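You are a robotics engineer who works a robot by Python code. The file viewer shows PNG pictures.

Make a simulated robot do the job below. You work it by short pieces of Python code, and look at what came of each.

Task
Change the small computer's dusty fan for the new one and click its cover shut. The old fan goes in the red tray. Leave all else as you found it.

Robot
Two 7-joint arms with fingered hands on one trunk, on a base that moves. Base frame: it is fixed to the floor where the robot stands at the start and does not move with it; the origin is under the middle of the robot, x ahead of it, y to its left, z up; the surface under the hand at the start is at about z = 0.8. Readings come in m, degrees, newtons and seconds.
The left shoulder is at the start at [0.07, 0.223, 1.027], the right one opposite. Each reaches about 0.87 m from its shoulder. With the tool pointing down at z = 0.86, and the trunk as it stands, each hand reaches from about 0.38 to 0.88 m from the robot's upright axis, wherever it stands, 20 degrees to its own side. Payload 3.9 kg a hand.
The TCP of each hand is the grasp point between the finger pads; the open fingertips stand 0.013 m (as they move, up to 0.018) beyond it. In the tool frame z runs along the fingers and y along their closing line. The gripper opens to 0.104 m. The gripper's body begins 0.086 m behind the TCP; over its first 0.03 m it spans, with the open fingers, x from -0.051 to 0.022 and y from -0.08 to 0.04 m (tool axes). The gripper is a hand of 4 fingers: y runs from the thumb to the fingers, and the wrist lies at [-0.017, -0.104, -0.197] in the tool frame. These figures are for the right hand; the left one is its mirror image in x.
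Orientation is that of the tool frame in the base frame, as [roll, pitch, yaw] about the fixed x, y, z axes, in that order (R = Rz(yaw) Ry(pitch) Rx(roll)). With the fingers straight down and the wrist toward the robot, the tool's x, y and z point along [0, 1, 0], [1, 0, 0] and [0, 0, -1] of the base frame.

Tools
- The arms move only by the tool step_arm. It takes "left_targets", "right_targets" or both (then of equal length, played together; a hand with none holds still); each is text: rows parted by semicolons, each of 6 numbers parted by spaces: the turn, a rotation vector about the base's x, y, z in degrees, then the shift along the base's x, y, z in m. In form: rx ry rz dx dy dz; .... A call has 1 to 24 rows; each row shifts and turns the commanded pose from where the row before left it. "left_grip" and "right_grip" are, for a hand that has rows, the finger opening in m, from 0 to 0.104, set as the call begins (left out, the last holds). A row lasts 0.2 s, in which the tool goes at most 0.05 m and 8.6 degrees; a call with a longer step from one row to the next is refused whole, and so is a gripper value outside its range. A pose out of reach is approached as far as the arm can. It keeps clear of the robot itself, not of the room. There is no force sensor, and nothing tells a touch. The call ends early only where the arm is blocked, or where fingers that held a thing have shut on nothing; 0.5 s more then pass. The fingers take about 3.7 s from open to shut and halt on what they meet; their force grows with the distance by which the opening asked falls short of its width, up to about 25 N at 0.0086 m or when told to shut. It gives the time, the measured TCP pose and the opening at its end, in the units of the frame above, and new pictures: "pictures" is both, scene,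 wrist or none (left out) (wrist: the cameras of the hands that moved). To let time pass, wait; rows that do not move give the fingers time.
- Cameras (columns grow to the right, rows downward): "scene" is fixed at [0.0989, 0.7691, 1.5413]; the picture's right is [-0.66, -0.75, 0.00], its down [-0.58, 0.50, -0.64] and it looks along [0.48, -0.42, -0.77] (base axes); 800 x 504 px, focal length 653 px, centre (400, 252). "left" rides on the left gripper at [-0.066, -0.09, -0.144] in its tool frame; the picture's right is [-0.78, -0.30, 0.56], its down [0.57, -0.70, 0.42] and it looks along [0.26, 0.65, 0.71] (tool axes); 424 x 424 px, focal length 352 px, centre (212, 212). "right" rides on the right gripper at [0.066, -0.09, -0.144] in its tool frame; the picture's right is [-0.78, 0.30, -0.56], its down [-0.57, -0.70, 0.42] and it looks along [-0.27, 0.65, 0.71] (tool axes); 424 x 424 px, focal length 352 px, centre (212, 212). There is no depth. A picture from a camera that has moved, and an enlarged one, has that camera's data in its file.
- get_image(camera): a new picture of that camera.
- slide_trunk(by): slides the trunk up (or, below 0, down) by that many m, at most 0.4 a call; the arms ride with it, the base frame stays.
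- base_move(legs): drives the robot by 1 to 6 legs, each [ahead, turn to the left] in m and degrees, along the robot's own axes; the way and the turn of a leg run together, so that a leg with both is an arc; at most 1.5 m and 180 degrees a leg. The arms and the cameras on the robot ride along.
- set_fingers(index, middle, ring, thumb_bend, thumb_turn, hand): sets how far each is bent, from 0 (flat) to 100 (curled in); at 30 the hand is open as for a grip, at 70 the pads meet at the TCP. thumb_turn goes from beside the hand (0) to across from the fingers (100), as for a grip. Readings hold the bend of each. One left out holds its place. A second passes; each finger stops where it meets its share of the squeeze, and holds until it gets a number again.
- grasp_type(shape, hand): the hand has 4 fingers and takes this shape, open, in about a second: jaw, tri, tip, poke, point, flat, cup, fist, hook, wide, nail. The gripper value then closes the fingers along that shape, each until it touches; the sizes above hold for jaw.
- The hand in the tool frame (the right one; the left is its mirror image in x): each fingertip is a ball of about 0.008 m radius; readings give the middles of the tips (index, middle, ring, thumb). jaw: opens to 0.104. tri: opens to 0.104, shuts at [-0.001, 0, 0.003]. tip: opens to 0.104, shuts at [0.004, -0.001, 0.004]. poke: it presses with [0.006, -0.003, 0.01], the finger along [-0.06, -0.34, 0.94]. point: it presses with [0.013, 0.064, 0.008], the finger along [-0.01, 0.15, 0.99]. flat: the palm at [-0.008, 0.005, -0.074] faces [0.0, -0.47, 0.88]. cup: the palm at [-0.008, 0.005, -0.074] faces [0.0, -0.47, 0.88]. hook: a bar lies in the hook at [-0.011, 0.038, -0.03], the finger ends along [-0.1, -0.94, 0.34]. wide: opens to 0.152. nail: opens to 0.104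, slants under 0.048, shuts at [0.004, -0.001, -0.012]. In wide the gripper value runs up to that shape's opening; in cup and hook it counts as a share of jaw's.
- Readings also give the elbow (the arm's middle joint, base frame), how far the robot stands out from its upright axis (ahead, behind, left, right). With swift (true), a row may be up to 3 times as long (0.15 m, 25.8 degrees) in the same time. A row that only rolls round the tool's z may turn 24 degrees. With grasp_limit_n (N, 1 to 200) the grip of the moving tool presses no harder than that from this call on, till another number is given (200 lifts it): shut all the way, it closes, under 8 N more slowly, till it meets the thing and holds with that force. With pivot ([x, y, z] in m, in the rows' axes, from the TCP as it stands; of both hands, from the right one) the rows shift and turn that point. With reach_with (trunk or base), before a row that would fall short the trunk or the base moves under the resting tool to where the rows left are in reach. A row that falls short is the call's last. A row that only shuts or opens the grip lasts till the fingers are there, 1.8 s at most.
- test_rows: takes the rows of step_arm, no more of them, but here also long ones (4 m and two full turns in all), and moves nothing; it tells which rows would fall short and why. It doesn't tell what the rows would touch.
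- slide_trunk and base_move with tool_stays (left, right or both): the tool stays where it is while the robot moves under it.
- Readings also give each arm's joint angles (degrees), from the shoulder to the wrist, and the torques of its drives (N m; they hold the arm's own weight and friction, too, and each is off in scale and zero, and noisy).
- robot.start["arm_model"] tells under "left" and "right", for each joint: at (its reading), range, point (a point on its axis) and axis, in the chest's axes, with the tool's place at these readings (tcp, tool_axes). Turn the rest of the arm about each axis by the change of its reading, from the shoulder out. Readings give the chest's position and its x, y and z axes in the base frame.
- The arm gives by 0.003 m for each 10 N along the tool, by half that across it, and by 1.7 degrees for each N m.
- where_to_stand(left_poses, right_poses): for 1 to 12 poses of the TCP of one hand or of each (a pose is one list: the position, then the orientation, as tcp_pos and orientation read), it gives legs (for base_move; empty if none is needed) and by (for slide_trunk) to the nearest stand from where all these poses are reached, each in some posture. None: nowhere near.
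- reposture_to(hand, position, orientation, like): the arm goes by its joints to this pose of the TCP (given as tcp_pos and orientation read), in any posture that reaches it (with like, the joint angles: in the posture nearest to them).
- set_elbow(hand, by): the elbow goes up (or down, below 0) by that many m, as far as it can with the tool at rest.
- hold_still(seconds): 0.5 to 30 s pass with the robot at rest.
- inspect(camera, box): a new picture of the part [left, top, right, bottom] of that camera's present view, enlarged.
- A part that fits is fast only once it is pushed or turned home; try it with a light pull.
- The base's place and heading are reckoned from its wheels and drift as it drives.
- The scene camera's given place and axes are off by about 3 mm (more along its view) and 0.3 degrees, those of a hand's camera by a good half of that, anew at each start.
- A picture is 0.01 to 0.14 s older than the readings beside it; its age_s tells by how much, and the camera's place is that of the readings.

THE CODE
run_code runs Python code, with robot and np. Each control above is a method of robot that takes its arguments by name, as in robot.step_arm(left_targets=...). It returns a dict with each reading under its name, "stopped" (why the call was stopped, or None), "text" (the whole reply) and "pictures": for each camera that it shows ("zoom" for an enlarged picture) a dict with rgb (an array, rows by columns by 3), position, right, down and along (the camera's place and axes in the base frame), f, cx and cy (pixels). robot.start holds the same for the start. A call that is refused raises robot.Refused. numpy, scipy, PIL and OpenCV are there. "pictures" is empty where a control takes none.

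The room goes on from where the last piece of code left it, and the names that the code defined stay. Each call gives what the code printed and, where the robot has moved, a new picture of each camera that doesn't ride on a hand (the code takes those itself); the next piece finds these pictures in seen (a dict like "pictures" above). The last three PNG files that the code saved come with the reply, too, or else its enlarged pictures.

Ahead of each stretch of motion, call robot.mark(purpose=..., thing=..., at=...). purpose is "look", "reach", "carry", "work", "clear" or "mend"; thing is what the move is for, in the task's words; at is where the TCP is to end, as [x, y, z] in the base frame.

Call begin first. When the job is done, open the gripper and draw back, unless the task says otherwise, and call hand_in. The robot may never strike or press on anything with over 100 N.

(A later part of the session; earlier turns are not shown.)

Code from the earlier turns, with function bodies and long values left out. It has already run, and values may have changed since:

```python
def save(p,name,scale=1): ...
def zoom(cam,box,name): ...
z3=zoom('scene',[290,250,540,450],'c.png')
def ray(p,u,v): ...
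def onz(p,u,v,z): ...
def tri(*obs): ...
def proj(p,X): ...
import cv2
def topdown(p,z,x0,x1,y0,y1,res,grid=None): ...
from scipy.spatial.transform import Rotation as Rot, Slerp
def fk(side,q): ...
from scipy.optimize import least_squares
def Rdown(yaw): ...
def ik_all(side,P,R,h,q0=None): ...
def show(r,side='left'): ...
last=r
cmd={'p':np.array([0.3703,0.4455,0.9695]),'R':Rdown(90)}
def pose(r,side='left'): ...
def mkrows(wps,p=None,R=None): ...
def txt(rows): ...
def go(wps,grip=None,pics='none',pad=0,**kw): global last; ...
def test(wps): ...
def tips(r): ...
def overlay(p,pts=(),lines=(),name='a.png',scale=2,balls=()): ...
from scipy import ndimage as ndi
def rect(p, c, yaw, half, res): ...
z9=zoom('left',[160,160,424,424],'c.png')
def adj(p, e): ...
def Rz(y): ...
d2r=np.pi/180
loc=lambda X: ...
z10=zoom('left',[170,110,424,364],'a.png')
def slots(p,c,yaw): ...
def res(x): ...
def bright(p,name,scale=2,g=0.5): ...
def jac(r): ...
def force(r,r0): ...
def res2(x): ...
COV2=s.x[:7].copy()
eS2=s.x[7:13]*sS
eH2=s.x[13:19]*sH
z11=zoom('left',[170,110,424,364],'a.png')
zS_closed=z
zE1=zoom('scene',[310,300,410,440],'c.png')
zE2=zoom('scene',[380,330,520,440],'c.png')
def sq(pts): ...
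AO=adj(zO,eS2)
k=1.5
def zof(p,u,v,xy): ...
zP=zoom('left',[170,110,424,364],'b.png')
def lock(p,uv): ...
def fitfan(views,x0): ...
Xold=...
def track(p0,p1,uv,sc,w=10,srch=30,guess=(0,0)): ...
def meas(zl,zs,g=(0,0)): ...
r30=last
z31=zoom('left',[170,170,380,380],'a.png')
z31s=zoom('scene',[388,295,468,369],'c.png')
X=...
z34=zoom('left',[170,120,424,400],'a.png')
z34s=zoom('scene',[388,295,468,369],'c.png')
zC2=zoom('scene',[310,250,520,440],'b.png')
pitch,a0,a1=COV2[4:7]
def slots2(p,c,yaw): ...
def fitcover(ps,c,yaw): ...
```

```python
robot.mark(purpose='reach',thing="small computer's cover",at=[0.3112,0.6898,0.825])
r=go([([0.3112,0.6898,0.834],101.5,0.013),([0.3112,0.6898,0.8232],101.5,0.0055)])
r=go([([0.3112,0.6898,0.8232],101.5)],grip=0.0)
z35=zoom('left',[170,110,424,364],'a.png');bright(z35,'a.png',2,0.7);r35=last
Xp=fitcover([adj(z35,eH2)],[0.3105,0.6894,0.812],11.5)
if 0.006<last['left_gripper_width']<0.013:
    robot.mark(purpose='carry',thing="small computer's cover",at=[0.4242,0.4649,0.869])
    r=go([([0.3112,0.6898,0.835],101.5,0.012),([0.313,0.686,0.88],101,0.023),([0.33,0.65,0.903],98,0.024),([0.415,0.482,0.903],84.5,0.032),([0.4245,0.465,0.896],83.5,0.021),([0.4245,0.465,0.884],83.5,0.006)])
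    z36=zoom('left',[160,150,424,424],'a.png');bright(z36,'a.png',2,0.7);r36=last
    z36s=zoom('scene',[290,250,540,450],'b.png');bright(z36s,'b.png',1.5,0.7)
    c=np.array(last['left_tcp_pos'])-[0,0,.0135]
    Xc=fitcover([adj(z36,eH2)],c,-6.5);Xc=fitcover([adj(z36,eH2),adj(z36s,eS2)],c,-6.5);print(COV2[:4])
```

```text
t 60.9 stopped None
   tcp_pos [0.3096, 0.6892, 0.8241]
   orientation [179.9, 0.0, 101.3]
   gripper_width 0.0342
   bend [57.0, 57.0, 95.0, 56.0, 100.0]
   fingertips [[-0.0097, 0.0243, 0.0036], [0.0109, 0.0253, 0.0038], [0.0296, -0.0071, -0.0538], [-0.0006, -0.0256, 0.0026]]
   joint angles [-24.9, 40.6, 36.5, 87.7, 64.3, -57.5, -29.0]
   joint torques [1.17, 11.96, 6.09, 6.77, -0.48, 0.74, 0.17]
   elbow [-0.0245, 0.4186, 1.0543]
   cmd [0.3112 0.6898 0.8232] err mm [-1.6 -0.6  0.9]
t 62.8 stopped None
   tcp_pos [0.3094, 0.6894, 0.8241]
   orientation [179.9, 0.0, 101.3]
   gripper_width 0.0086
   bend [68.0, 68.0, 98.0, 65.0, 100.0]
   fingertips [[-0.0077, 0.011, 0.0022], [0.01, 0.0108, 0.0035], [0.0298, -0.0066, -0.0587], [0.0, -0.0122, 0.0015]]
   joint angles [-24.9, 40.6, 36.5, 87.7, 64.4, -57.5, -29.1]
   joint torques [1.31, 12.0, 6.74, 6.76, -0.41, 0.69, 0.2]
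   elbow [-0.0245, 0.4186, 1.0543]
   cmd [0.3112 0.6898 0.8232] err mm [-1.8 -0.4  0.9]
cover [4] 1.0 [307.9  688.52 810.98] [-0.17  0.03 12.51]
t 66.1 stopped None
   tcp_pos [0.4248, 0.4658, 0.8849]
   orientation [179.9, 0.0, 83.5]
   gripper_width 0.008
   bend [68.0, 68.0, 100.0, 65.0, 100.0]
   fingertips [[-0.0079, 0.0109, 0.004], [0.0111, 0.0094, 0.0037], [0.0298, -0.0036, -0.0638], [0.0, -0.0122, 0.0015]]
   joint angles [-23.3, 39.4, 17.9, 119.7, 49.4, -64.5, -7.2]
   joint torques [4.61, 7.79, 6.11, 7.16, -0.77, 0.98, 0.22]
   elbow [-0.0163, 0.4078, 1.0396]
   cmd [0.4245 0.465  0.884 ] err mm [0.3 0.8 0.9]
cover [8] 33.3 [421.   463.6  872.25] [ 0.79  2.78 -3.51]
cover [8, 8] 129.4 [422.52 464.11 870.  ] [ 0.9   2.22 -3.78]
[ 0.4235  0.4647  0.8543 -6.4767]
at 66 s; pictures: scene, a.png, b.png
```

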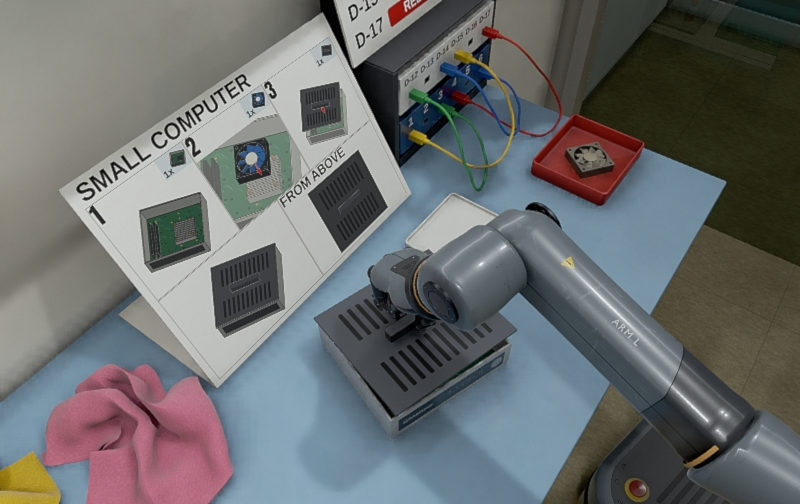

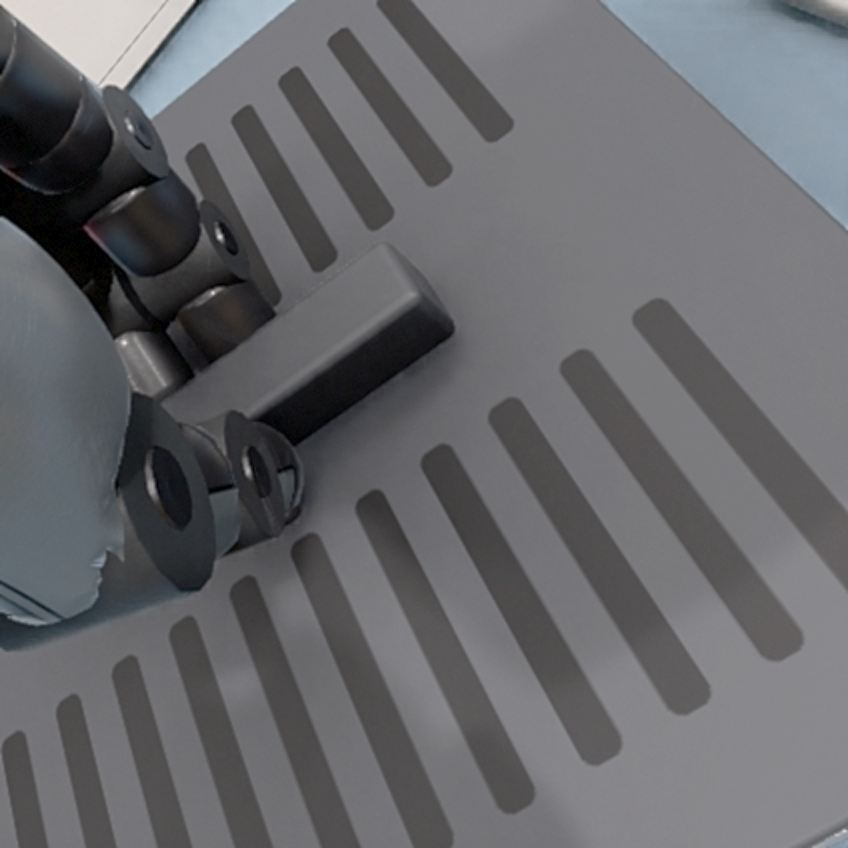

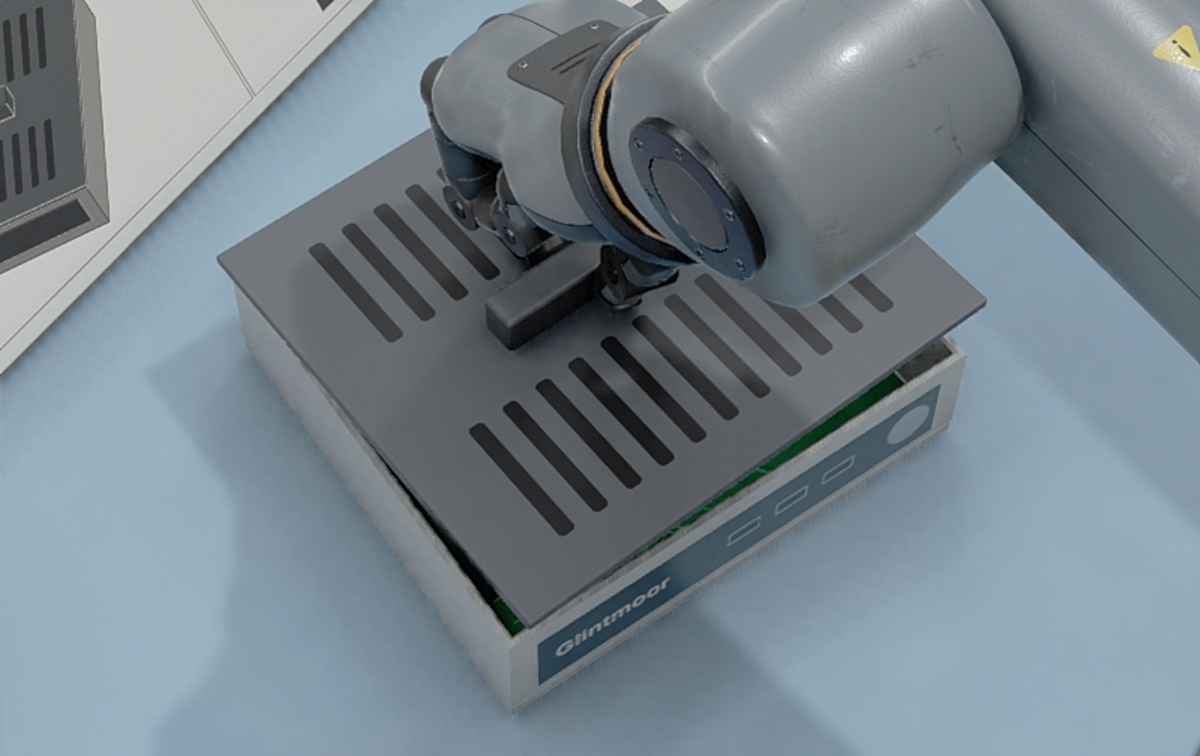

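```python
def slots3(p,x):
    R=Rot.from_euler('xyz',x[3:6],degrees=True).as_matrix()
    a=np.arange(.1,-.1-1e-9,-.00025);A,B=np.meshgrid(a,a,indexing='ij')
    P=x[:3]+np.stack([A,B,A*0],-1)@R.T
    uv=proj(p,P.reshape(-1,3)).reshape(len(a),len(a),2).astype('float32')-0.5
    im=cv2.remap(np.asarray(p['rgb']).astype('uint8'),uv[...,0],uv[...,1],cv2.INTER_CUBIC)
    g=ndi.gaussian_filter(im.mean(2),1.0); bg=ndi.grey_closing(g,size=(1,41)); bg=ndi.gaussian_filter(bg,3)
    m=(g<0.76*bg)&(g>3); m=ndi.binary_opening(m,iterations=3)
    lab,n=ndi.label(m); L=[]
    for i in range(1,n+1):
        rr,cc=np.nonzero(lab==i);h=np.ptp(rr);w=np.ptp(cc)
        if 180<h<210 and 15<w<34 and len(rr)>0.65*h*w:
            pts=np.stack([A[rr,cc],B[rr,cc]],1);mu=pts.mean(0);ev,V=np.linalg.eigh(np.cov(pts.T));d=V[:,1]*np.sign(V[0,1])*np.sqrt(3*ev[1])
            L.append((np.sign(mu[0]),round(mu[1]/pitch),proj(p,x[:3]+R@np.r_[mu+d,0]),proj(p,x[:3]+R@np.r_[mu-d,0]),2*np.linalg.norm(d)))
    if not L: return []
    med=np.median([l[4] for l in L])
    return [l[:4] for l in L if abs(l[4]-med)<0.0006]
def fitc(hs,ss,x):
    x=np.r_[x[:6],np.zeros(6)];sv=np.array([.0007]*3+[.1*d2r]*3)
    for it in range(2):
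        OH=[slots3(adj(p,eH2+x[6:]*sv),x) for p in hs];OS=[slots3(adj(p,eS2),x) for p in ss]
        def f(x):
            R=Rot.from_euler('xyz',x[3:6],degrees=True).as_matrix();o=[x[6:]]
            for p,S in [(adj(p,eH2+x[6:]*sv),S) for p,S in zip(hs,OH)]+[(adj(p,eS2),S) for p,S in zip(ss,OS)]:
                for s_,k_,u1,u2 in S: o+=[(proj(p,x[:3]+R@[s_*a0+a1,k_*pitch,0])-u1)/.4,(proj(p,x[:3]+R@[s_*a0-a1,k_*pitch,0])-u2)/.4]
            return np.concatenate(o)
        s=least_squares(f,x,x_scale='jac');x=s.x
    print('cover',[len(S) for S in OH+OS],round(s.cost,1),(x[:3]*1000).round(2),x[3:6].round(2),x[6:].round(1),np.sqrt(np.diag(np.linalg.inv(s.jac.T@s.jac)))[:6]);return x[:6]
Xgoal=fitc([z11],[zS_closed,zE2],np.r_[COV2[:3],0,0,-6.5])
fitc([z10],[z3],Xgoal);fitc([z9],[z3],Xgoal)
def shots():
    return [zoom('left',[160,150,424,424],'t.png'),zoom('left',[170,110,424,364],'t.png')],[zoom('scene',[290,250,540,450],'t.png'),zoom('scene',[330,280,500,410],'t.png')]
hs,ss=shots()
Xc=fitc(hs,ss,Xc);fitc(hs,[],Xc)
import os; os.remove('t.png')
```

```text
cover [4, 10, 7] 17.2 [423.15 465.01 855.15] [ 0.08  0.05 -6.53] [-0.4  1.1  0.1 -0.5  0.   0.6] [0.0002 0.0002 0.0004 0.104  0.0967 0.0403]
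cover [4, 20] 12.5 [423.48 464.71 854.34] [-0.02  0.03 -6.5 ] [ 0.6  0.2  0.1 -0.1  0.5  0.3] [0.0002 0.0002 0.0004 0.0979 0.0878 0.0387]
cover [9, 20] 34.2 [423.61 464.58 854.03] [-0.01  0.   -6.49] [-0.3 -0.4 -0.3 -0.1 -0.  -0.2] [0.0002 0.0002 0.0004 0.0948 0.0783 0.0361]
cover [7, 5, 11, 11] 59.4 [422.17 465.   872.17] [ 0.42  2.86 -3.61] [-2.   0.1  1.1  0.  -0.1  1.6] [0.0002 0.0001 0.0003 0.0854 0.0642 0.0318]
cover [7, 5] 36.3 [420.96 463.6  871.93] [ 0.08  2.88 -3.48] [ 0.  0.  0. -0. -0.  0.] [0.0008 0.0008 0.0008 0.225  0.1438 0.1052]
at 66 s; pictures: 168_zoom.png, 169_zoom.png, 170_zoom.png
```

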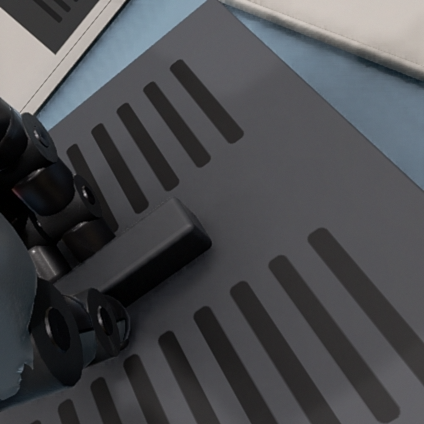

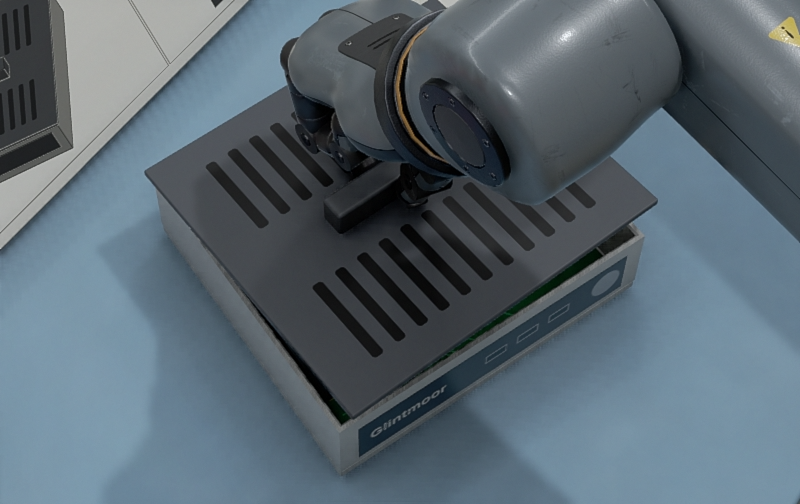

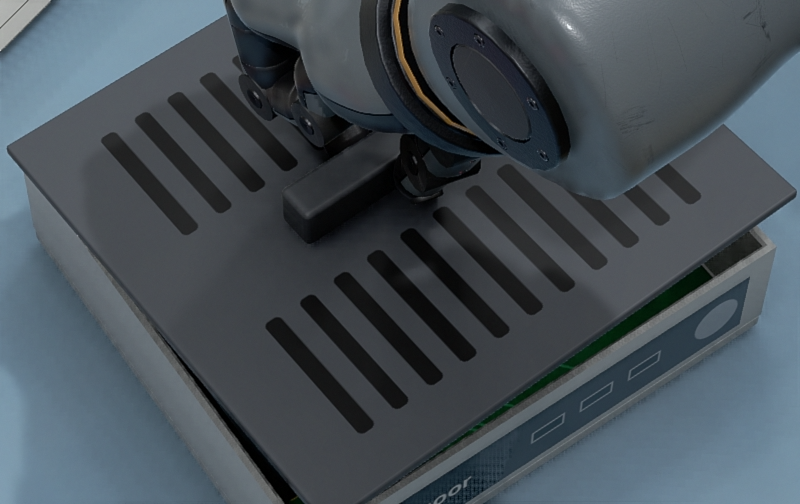

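```python
Xgoal=np.array([.4235,.4647,.8544,0,0,-6.5])
def corr(Xc,z):
    dR=Rot.from_euler('xyz',Xgoal[3:],degrees=True).as_matrix()@Rot.from_euler('xyz',Xc[3:],degrees=True).as_matrix().T
    return np.r_[Xgoal[:2],z]+dR@(cmd['p']-Xc[:3]),dR@cmd['R']
P,R=corr(Xc,0.866);print(P)
robot.mark(purpose='carry',thing="small computer's cover",at=[float(P[0]),float(P[1]),0.868])
r=go([(P,R,0.002)]);r37=last
hs,ss=shots();os.remove('t.png');bright(ss[0],'b.png',1.5,0.7)
Xc=fitc(hs,ss,np.r_[Xgoal[:2],.866,0,0,-6.5]);fitc(hs,[],Xc)
print((Xgoal-Xc)[:3]*1000,(Xgoal-Xc)[3:])
```

```text
[0.4252 0.4647 0.8779]
t 67.1 stopped None
   tcp_pos [0.4256, 0.4636, 0.88]
   orientation [177.1, 0.6, 80.7]
   gripper_width 0.0077
   bend [68.0, 68.0, 100.0, 65.0, 100.0]
   fingertips [[-0.0079, 0.0109, 0.004], [0.0111, 0.0094, 0.0037], [0.0298, -0.0036, -0.0638], [0.0, -0.0122, 0.0015]]
   joint angles [-24.3, 38.7, 18.7, 118.8, 53.1, -61.3, -12.6]
   joint torques [3.5, 7.77, 6.71, 7.62, -0.53, 1.0, 0.19]
   elbow [-0.0211, 0.4068, 1.0382]
   cmd [0.4252 0.4647 0.8779] err mm [ 0.4 -1.1  2.1]
cover [7, 4, 9, 9] 32.5 [423.78 464.2  866.07] [-0.49 -0.01 -7.13] [-0.4 -0.2  1.7 -0.4  0.2 -0.1] [0.0002 0.0002 0.0004 0.1122 0.078  0.0354]
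cover [7, 4] 10.4 [422.81 463.87 866.87] [-0.24 -0.08 -7.15] [-0. -0.  0. -0. -0.  0.] [0.0008 0.0008 0.0008 0.2338 0.1507 0.1064]
[ -0.2773   0.5007 -11.6742] [0.4869 0.0124 0.6322]
at 67 s; pictures: scene, b.png
```

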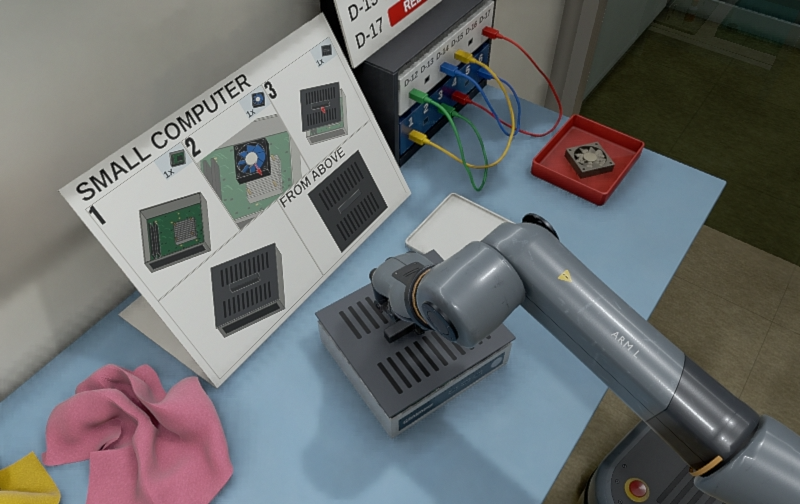

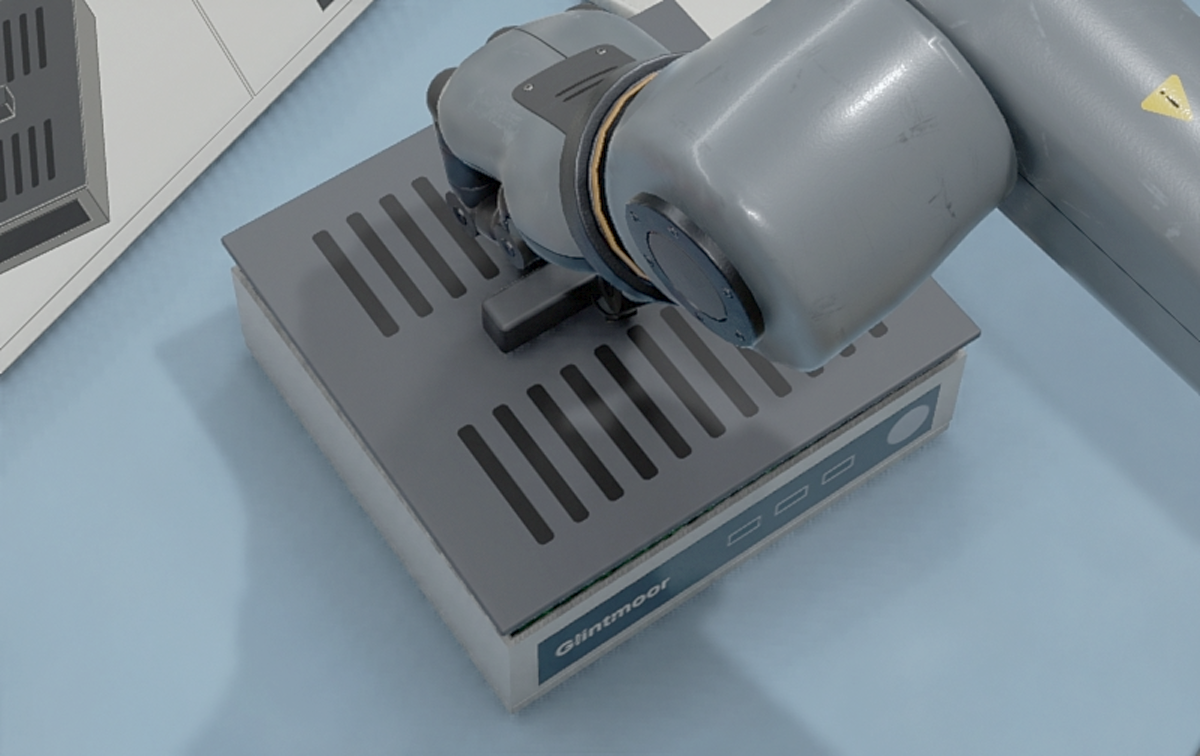

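```python
Xh=Xc.copy();Xh[3:]=Xgoal[3:]+0.8*(Xc[3:]-Xgoal[3:])
P,R=corr(Xh,0.8652);P2=P-[0,0,0.0125]
robot.mark(purpose='carry',thing="small computer's cover",at=[float(v) for v in P2])
r=go([(P,R,0.002),(P2,R,0.0021)]);r38=last;print(force(last,r37))
hs,ss=shots();os.remove('t.png');bright(ss[0],'b.png',1.5,0.7)
Xc=fitc(hs,ss,np.r_[Xgoal[:2],.856,0,0,-6.5])
print((Xgoal-Xc)[:3]*1000,(Xgoal-Xc)[3:])
```

```text
t 69.0 stopped None
   tcp_pos [0.4247, 0.4639, 0.8684]
   orientation [177.2, -0.1, 81.3]
   gripper_width 0.0077
   bend [68.0, 68.0, 100.0, 65.0, 100.0]
   fingertips [[-0.0079, 0.0109, 0.004], [0.0111, 0.0094, 0.0037], [0.0298, -0.0036, -0.0638], [0.0, -0.0122, 0.0015]]
   joint angles [-24.3, 37.9, 17.3, 117.8, 51.1, -59.7, -12.7]
   joint torques [2.36, 6.88, 5.27, 6.29, -0.62, 0.55, 0.14]
   elbow [-0.0228, 0.4028, 1.0365]
   cmd [0.425  0.4652 0.8646] err mm [-0.3 -1.3  3.8]
(array([-0.2, -0.6,  4.4]), array([ 0.31, -0.26, -0.36,  0.26, -0.06, -0.03,  0.02]))
cover [7, 4, 9, 9] 33.8 [423.72 464.57 854.07] [-0.03 -0.1  -6.54] [ 0.8 -0.2 -0.   0.5  0.9  0.4] [0.0002 0.0002 0.0004 0.1136 0.0791 0.0356]
[-0.2192  0.132   0.3285] [0.0262 0.0976 0.0412]
at 69 s; pictures: scene, b.png
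```

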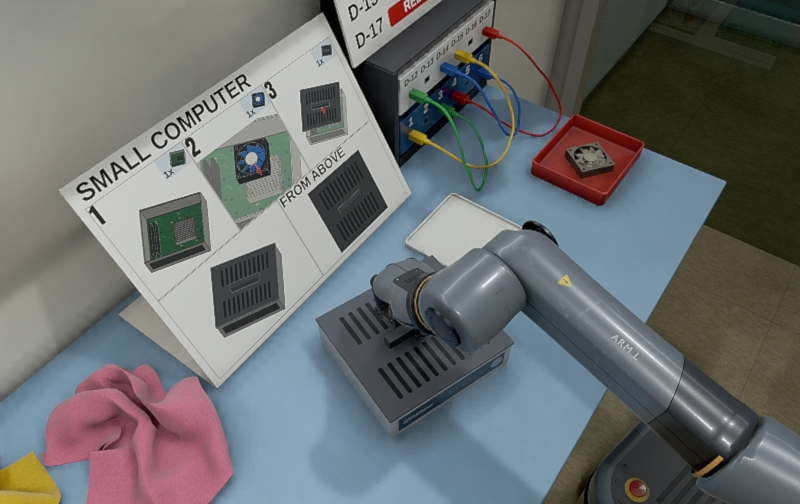

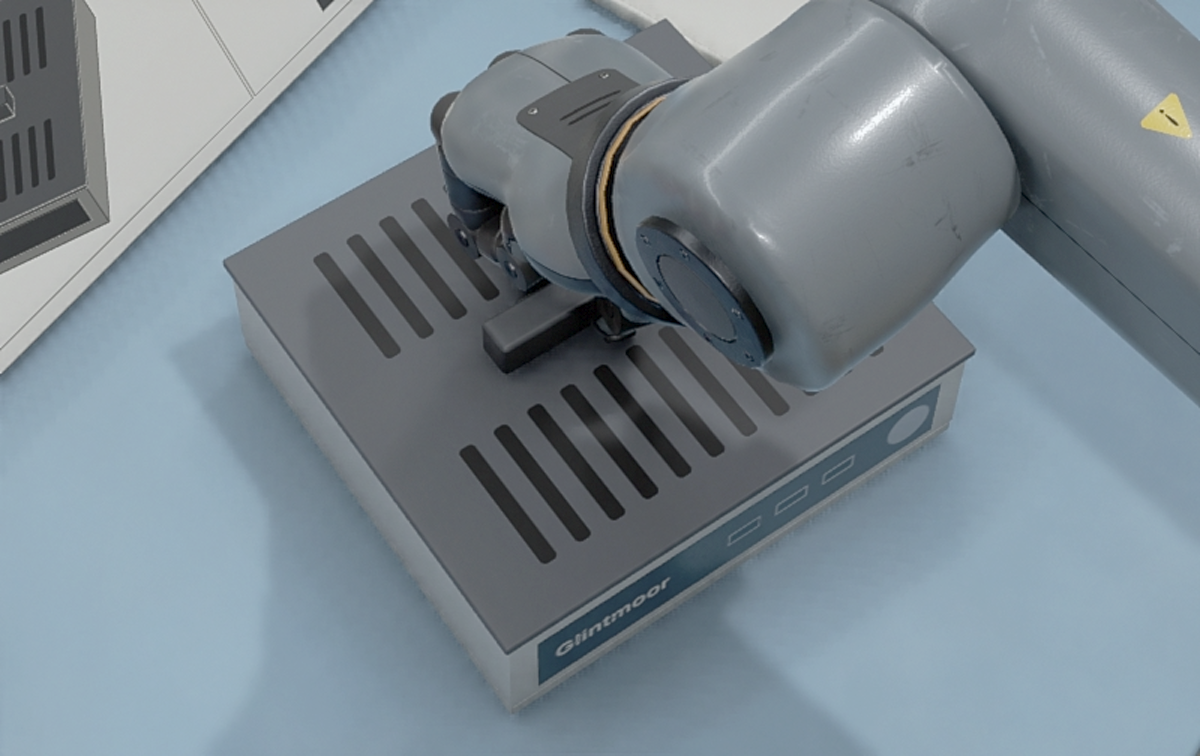

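```python
def shift():
    z=zoom('scene',[310,300,410,440],'t.png');z2_=zoom('scene',[380,330,520,440],'t.png');os.remove('t.png');o=[]
    for ref,cur,ab in [(zE1,z,(.0848,.0925)),(zE1,z,(-.0852,.0925)),(zE2,z2_,(-.0852,-.0925))]:
        uv=proj(adj(ref,eS2),Xgoal[:3]+Rz(-6.5)@[*ab,0]);t=track(ref,cur,uv,1,6,10);o.append(((t[0]-uv).round(2),round(t[1],2)))
    for ref,cur,ab in [(zE1,z,(.0685,.065)),(zE1,z,(-.0685,.065)),(zE2,z2_,(-.0685,0))]:
        uv=proj(adj(ref,eS2),Xgoal[:3]+Rz(-6.5)@[*ab,0]);t=track(ref,cur,uv,1,16,10);o.append(((t[0]-uv).round(2),round(t[1],2)))
    t=track(zE2,z2_,(215,405),1,14,10)
    print('cover px shift (1 mm up = -1.6 px)',o,'case',t[0]-[215,405]);return z,z2_
shift()
Pseat=cmd['p'].copy()
robot.mark(purpose='work',thing="small computer's cover",at=[0.4247,0.4645,0.866])
r=go([(Pseat-[0,0,0.016],None,0.0032)],pad=2);r39=last;print(force(last,r37))
a,b=shift();bright(b,'b.png',1.5,0.7)
```

```text
cover px shift (1 mm up = -1.6 px) [(array([ 0.19, -0.44]), 1.0), (array([-0.56, -0.06]), 1.0), (array([0.06, 0.44]), 1.0), (array([ 0.19, -0.31]), 1.0), (array([-0.44, -0.19]), 1.0), (array([-0.31,  0.31]), 1.0)] case [ 0.0625 -0.0625]
t 70.4 stopped None
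   tcp_pos [0.4251, 0.4646, 0.8673]
   orientation [176.8, -0.8, 81.2]
   gripper_width 0.0088
   bend [68.0, 68.0, 100.0, 64.0, 100.0]
   fingertips [[-0.0079, 0.0108, 0.0034], [0.0111, 0.0094, 0.0037], [0.0298, -0.0036, -0.0638], [0.0, -0.0122, 0.0015]]
   joint angles [-24.1, 37.8, 16.9, 117.1, 50.6, -58.9, -13.1]
   joint torques [-4.18, 3.52, -2.83, -1.69, 0.22, -1.43, -0.06]
   elbow [-0.0227, 0.4032, 1.0371]
   cmd [0.425  0.4652 0.8486] err mm [ 0.1 -0.6 18.7]
(array([-4.4,  0. , 29.7]), array([ 0.43,  0.85, -0.59, -0.09, -0.02, -0.04,  0.03]))
cover px shift (1 mm up = -1.6 px) [(array([ 0.19, -0.44]), 1.0), (array([-0.56, -0.06]), 1.0), (array([0.06, 0.44]), 1.0), (array([ 0.19, -0.31]), 1.0), (array([-0.44, -0.19]), 1.0), (array([-0.31,  0.31]), 1.0)] case [ 0.0625 -0.0625]
at 70 s; pictures: scene, b.png
```

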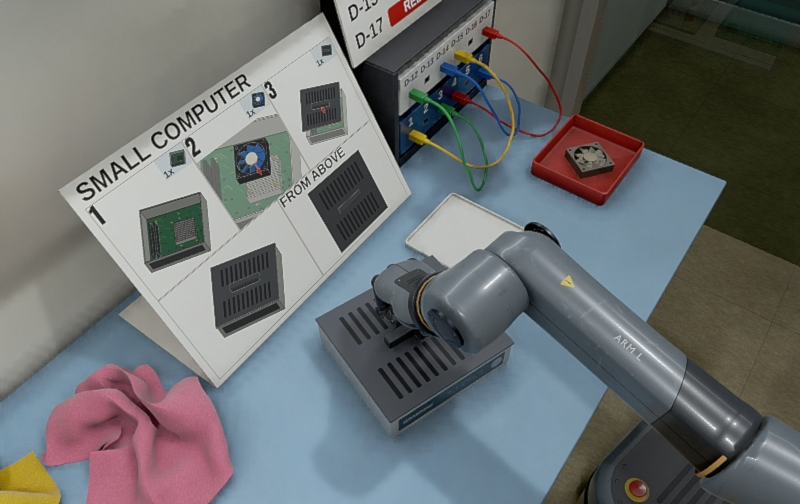

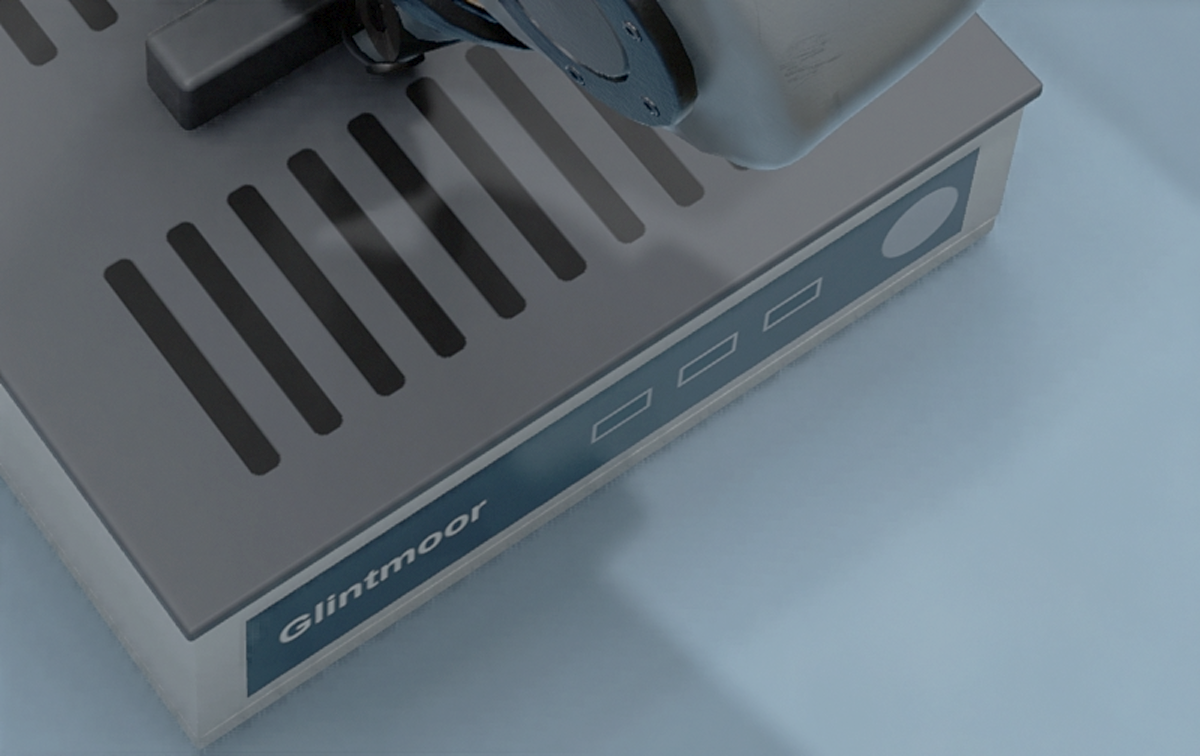

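```python
r=go([(Pseat,None,0.0045),(Pseat+[0,0,0.003],None,0.001)]);r40=last;print(force(last,r37))
a,b=shift();bright(b,'b.png',1.5,0.7)
```

```text
t 72.0 stopped None
   tcp_pos [0.4243, 0.4636, 0.8691]
   orientation [177.2, -0.2, 81.2]
   gripper_width 0.0082
   bend [68.0, 68.0, 100.0, 65.0, 100.0]
   fingertips [[-0.0079, 0.0108, 0.0034], [0.0114, 0.0113, 0.0037], [0.0298, -0.0036, -0.0638], [0.0, -0.0122, 0.0015]]
   joint angles [-24.1, 37.2, 17.7, 117.9, 50.9, -60.5, -13.0]
   joint torques [3.58, 8.77, 6.88, 8.53, -0.66, 0.91, 0.24]
   elbow [-0.0222, 0.4008, 1.0342]
   cmd [0.425  0.4652 0.8676] err mm [-0.7 -1.6  1.5]
(array([ 2.1,  0. , -3.1]), array([ 0.  ,  0.57, -0.64,  0.22, -0.04, -0.01,  0.03]))
cover px shift (1 mm up = -1.6 px) [(array([ 0.19, -0.44]), 1.0), (array([-0.56, -0.06]), 1.0), (array([0.06, 0.44]), 0.99), (array([ 0.19, -0.31]), 1.0), (array([-0.44, -0.19]), 1.0), (array([-0.44,  0.31]), 0.99)] case [ 0.0625 -0.0625]
at 72 s; pictures: scene, b.png
```

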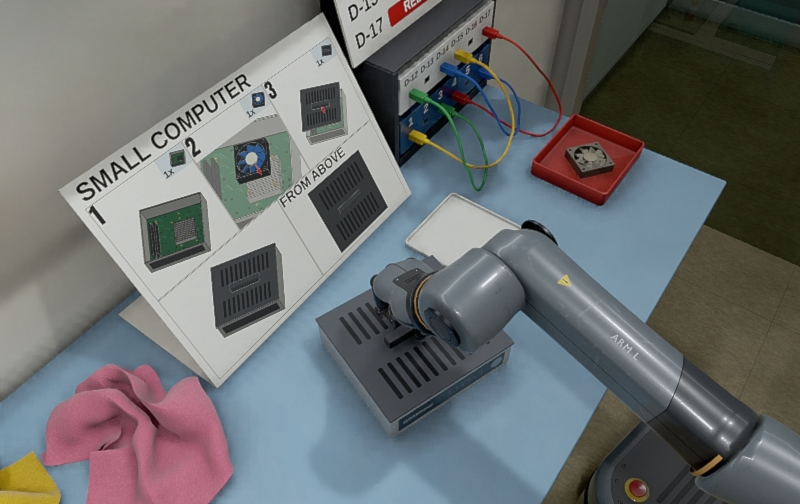

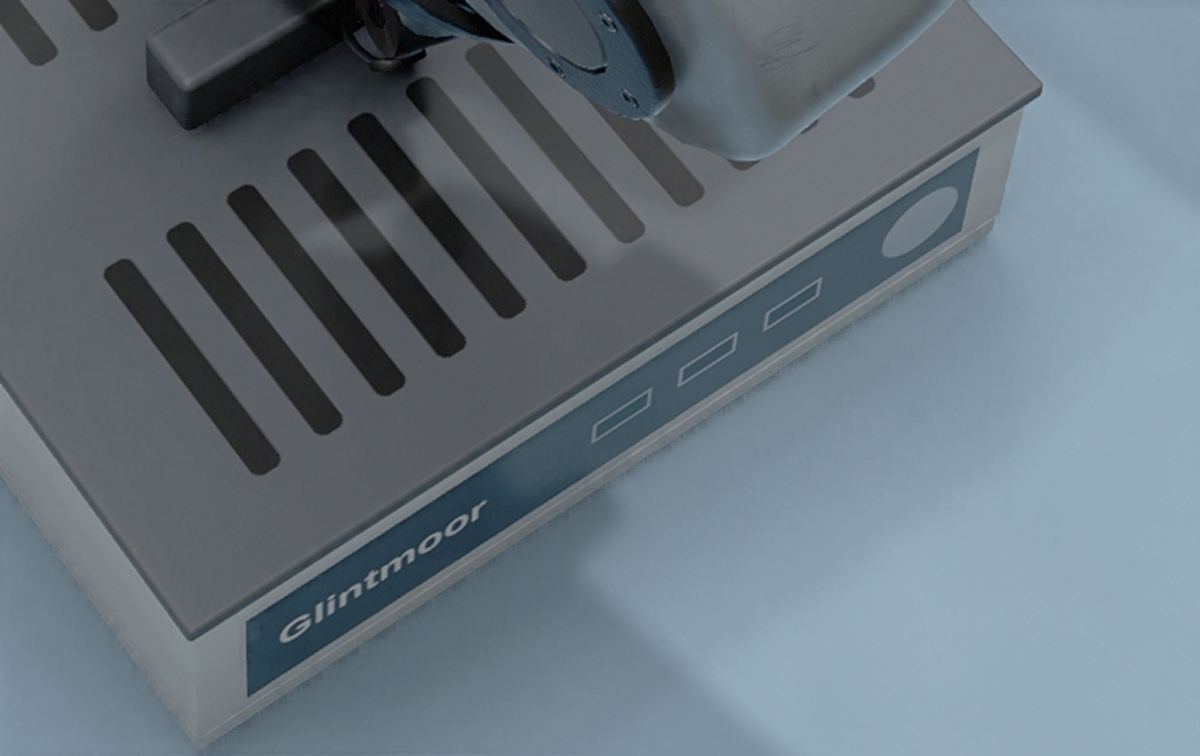

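```python
r=go([(Pseat+[0,0,0.0048],None,0.0009)]);r41=last;print(force(last,r37))
a,b=shift();bright(b,'b.png',1.5,0.7)
```

```text
t 72.6 stopped None
   tcp_pos [0.4243, 0.4636, 0.8693]
   orientation [177.2, -0.2, 81.2]
   gripper_width 0.0081
   bend [68.0, 67.0, 100.0, 65.0, 100.0]
   fingertips [[-0.0079, 0.0108, 0.0034], [0.0114, 0.0113, 0.0037], [0.0298, -0.0036, -0.0638], [0.0, -0.0122, 0.0015]]
   joint angles [-24.2, 37.2, 17.7, 118.1, 50.8, -60.5, -12.9]
   joint torques [4.48, 8.38, 7.64, 9.34, -0.75, 1.26, 0.31]
   elbow [-0.0245, 0.4014, 1.0368]
   cmd [0.425  0.4652 0.8694] err mm [-0.7 -1.6 -0.1]
(array([ 1.3, -0.1, -4.7]), array([-0.02, -0.18, -0.48,  0.38, -0.08, -0.  ,  0.08]))
cover px shift (1 mm up = -1.6 px) [(array([ 0.19, -0.44]), 1.0), (array([-0.56, -0.06]), 1.0), (array([0.06, 0.44]), 0.99), (array([ 0.19, -0.31]), 1.0), (array([-0.44, -0.19]), 1.0), (array([-0.44,  0.31]), 0.99)] case [ 0.0625 -0.0625]
at 73 s; pictures: scene, b.png
```

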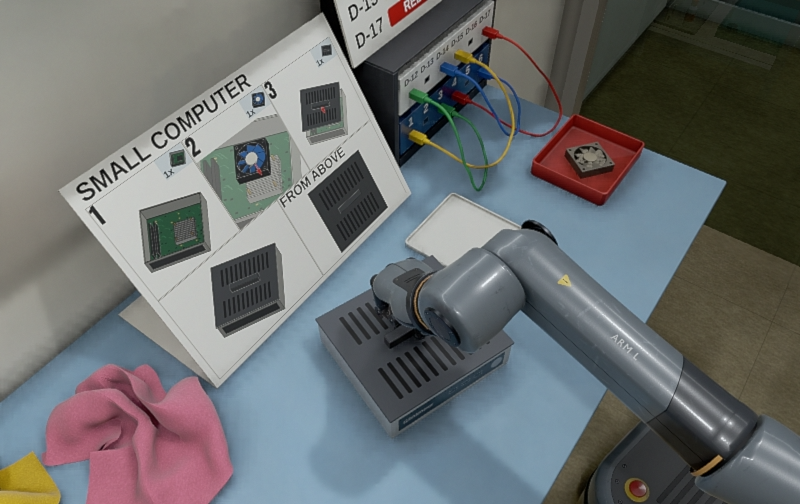

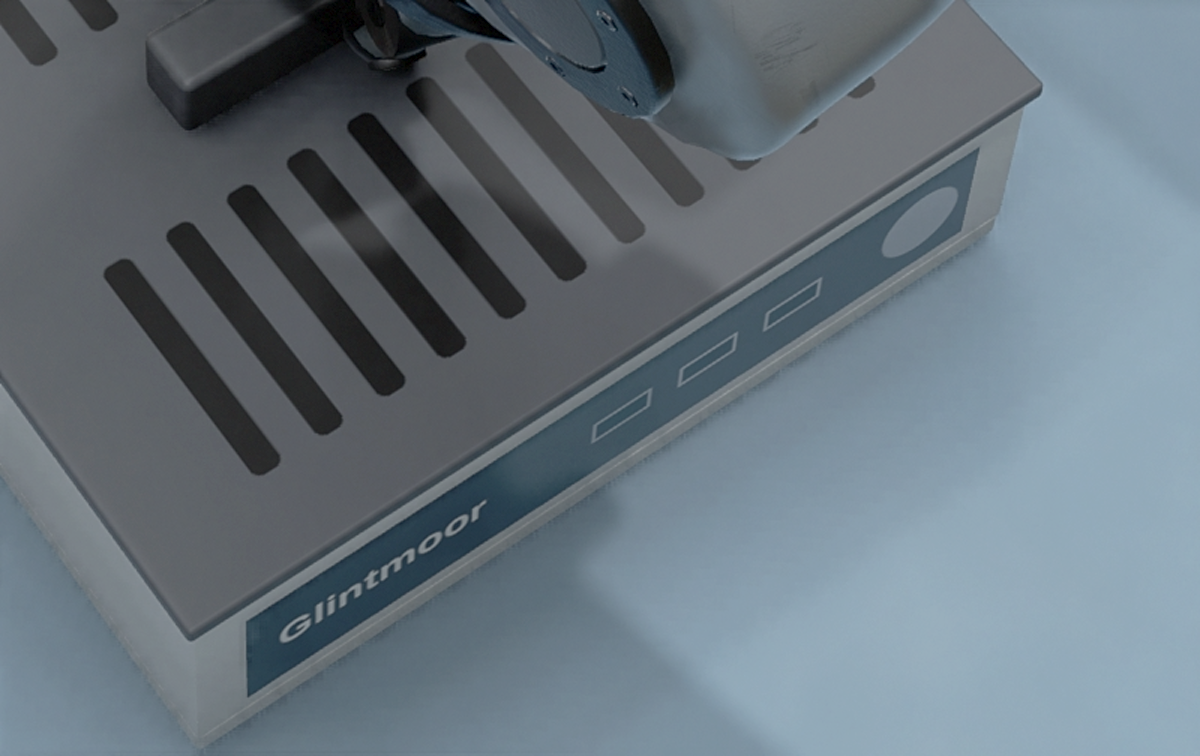

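```python
robot.mark(purpose='clear',thing="small computer's cover",at=[0.39,0.45,0.97])
r=go([(Pseat+[0,0,0.003],None,0.002)],grip=0.032,pad=3)
assert last['left_gripper_width']>0.022
r=go([([0.425,0.465,0.905],None,0.02),([0.39,0.45,0.97],90,0.026)],grip=0.104,pad=7)
a,b=shift()
z=zoom('scene',[290,250,540,450],'a.png');bright(z,'a.png',1.5,0.7)
z=zoom('scene',[380,10,680,300],'b.png');bright(z,'b.png',1.5,0.8)
L=robot.get_image(camera='left')['pictures']['left']; save(L,'c.png',2)
```

```text
t 73.8 stopped None
   tcp_pos [0.424, 0.4641, 0.8703]
   orientation [177.1, -0.2, 81.2]
   gripper_width 0.0314
   bend [58.0, 58.0, 98.0, 60.0, 100.0]
   fingertips [[-0.0088, 0.0243, 0.004], [0.0103, 0.0239, 0.0034], [0.0299, -0.0061, -0.058], [0.0009, -0.0242, 0.0018]]
   joint angles [-24.2, 37.2, 17.7, 118.2, 50.8, -60.5, -12.9]
   joint torques [3.18, 8.13, 5.49, 6.99, -0.56, 0.76, 0.16]
   elbow [-0.0245, 0.4014, 1.0368]
   cmd [0.425  0.4652 0.8676] err mm [-1.  -1.1  2.7]
t 76.3 stopped None
   tcp_pos [0.3895, 0.4492, 0.9702]
   orientation [179.8, 0.1, 90.1]
   gripper_width 0.0969
   bend [30.0, 30.0, 95.0, 35.0, 98.0]
   fingertips [[-0.0119, 0.0589, 0.0034], [0.0109, 0.0594, 0.0028], [0.0297, -0.0077, -0.0539], [0.0005, -0.06, 0.001]]
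   joint angles [-28.7, 39.3, 27.2, 135.3, 49.0, -75.1, 5.1]
   joint torques [2.1, 7.21, 5.66, 6.12, -0.74, 0.77, 0.19]
   elbow [-0.0444, 0.4085, 1.0541]
   cmd [0.39 0.45 0.97] err mm [-0.5 -0.8  0.2]
cover px shift (1 mm up = -1.6 px) [(array([ 0.19, -0.44]), 1.0), (array([-0.56, -0.06]), 0.99), (array([0.06, 0.44]), 1.0), (array([ 0.19, -0.31]), 1.0), (array([-0.44, -0.06]), 1.0), (array([-0.31,  0.56]), 0.97)] case [ 0.0625 -0.0625]
at 79 s; pictures: scene, a.png, b.png, c.png
```

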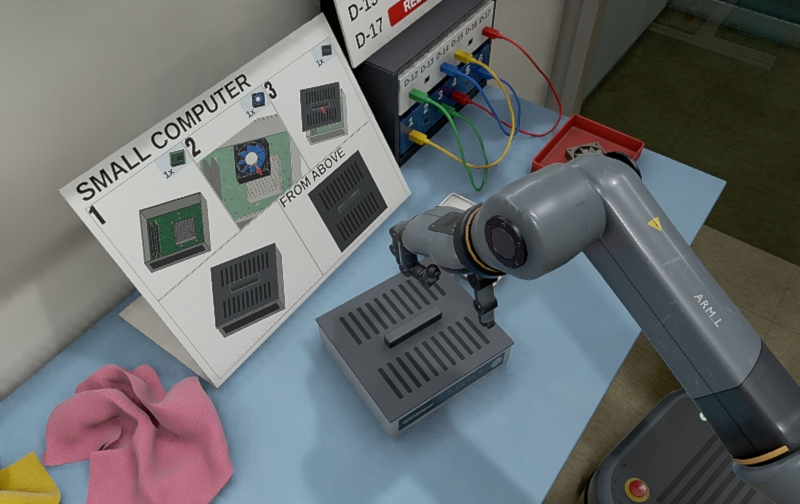

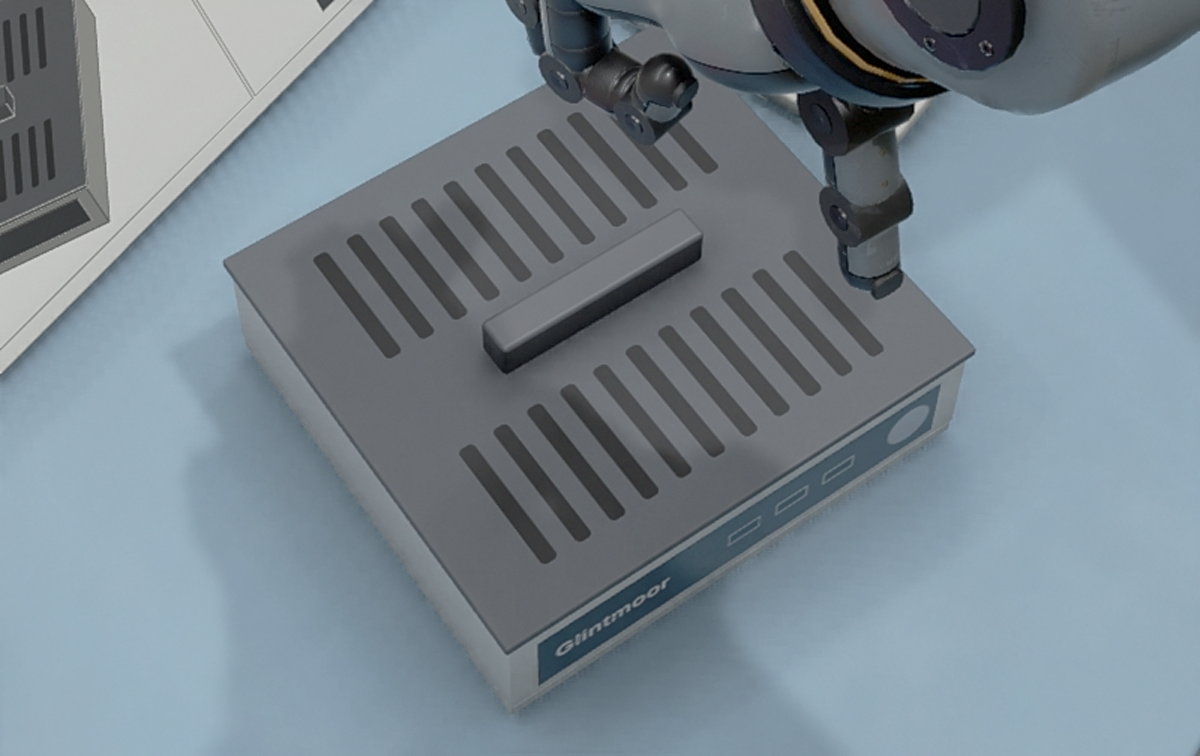

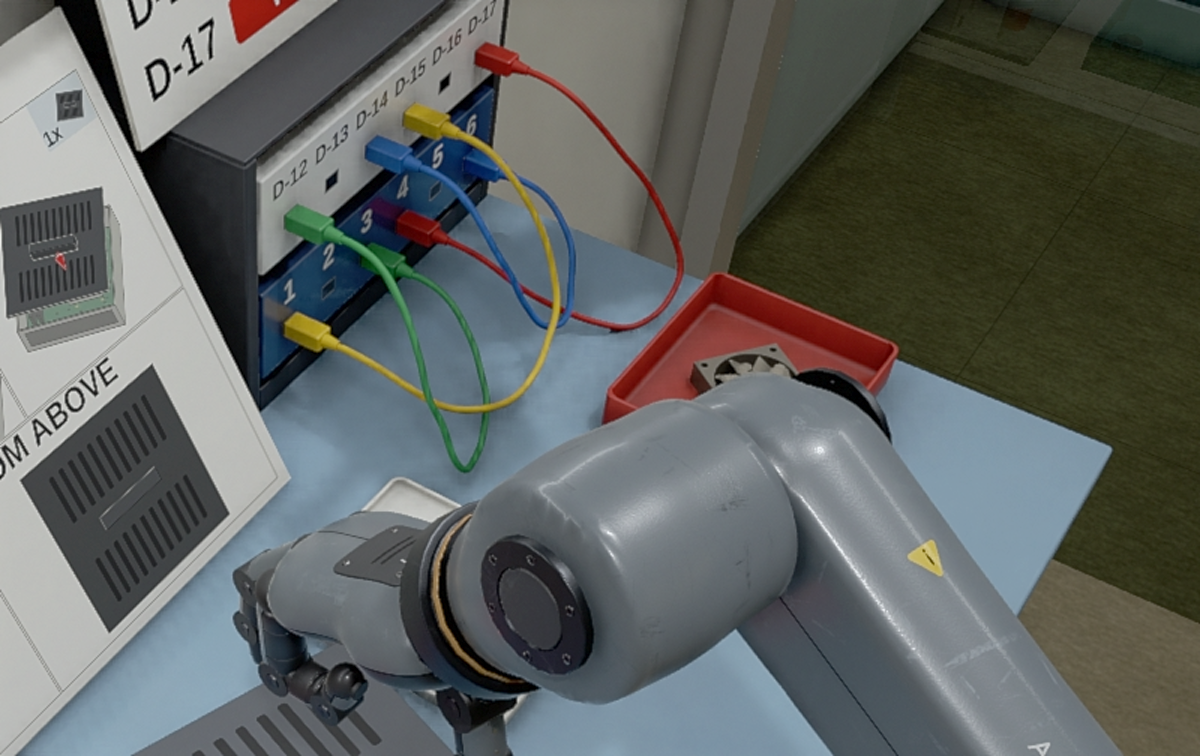

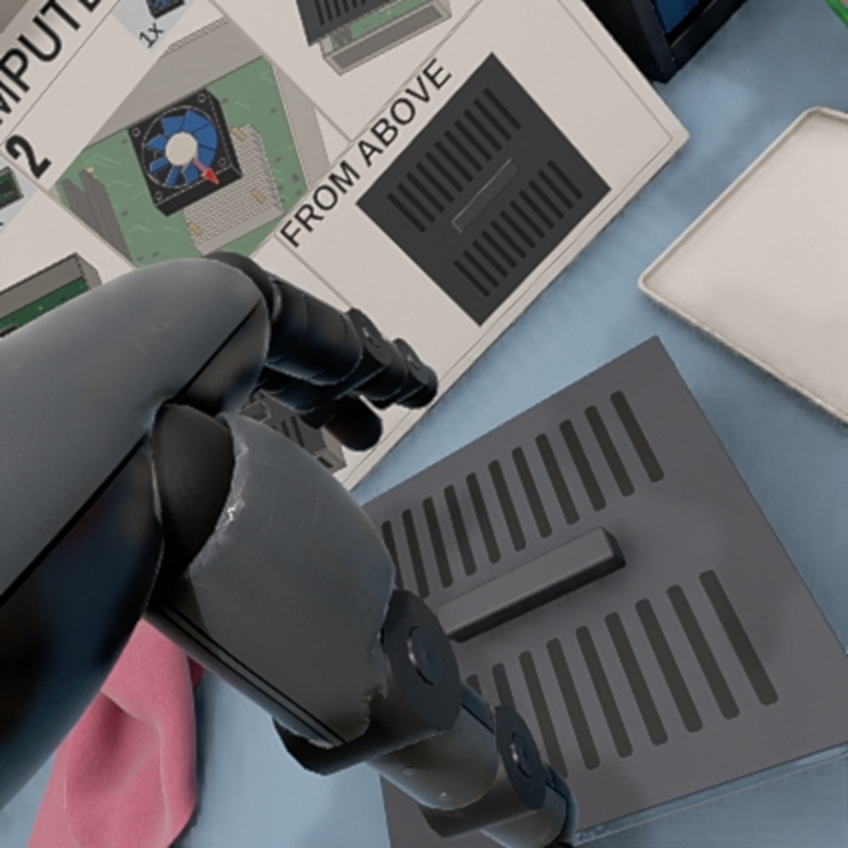

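Request:
hand_in()

```text
Handed in.
```

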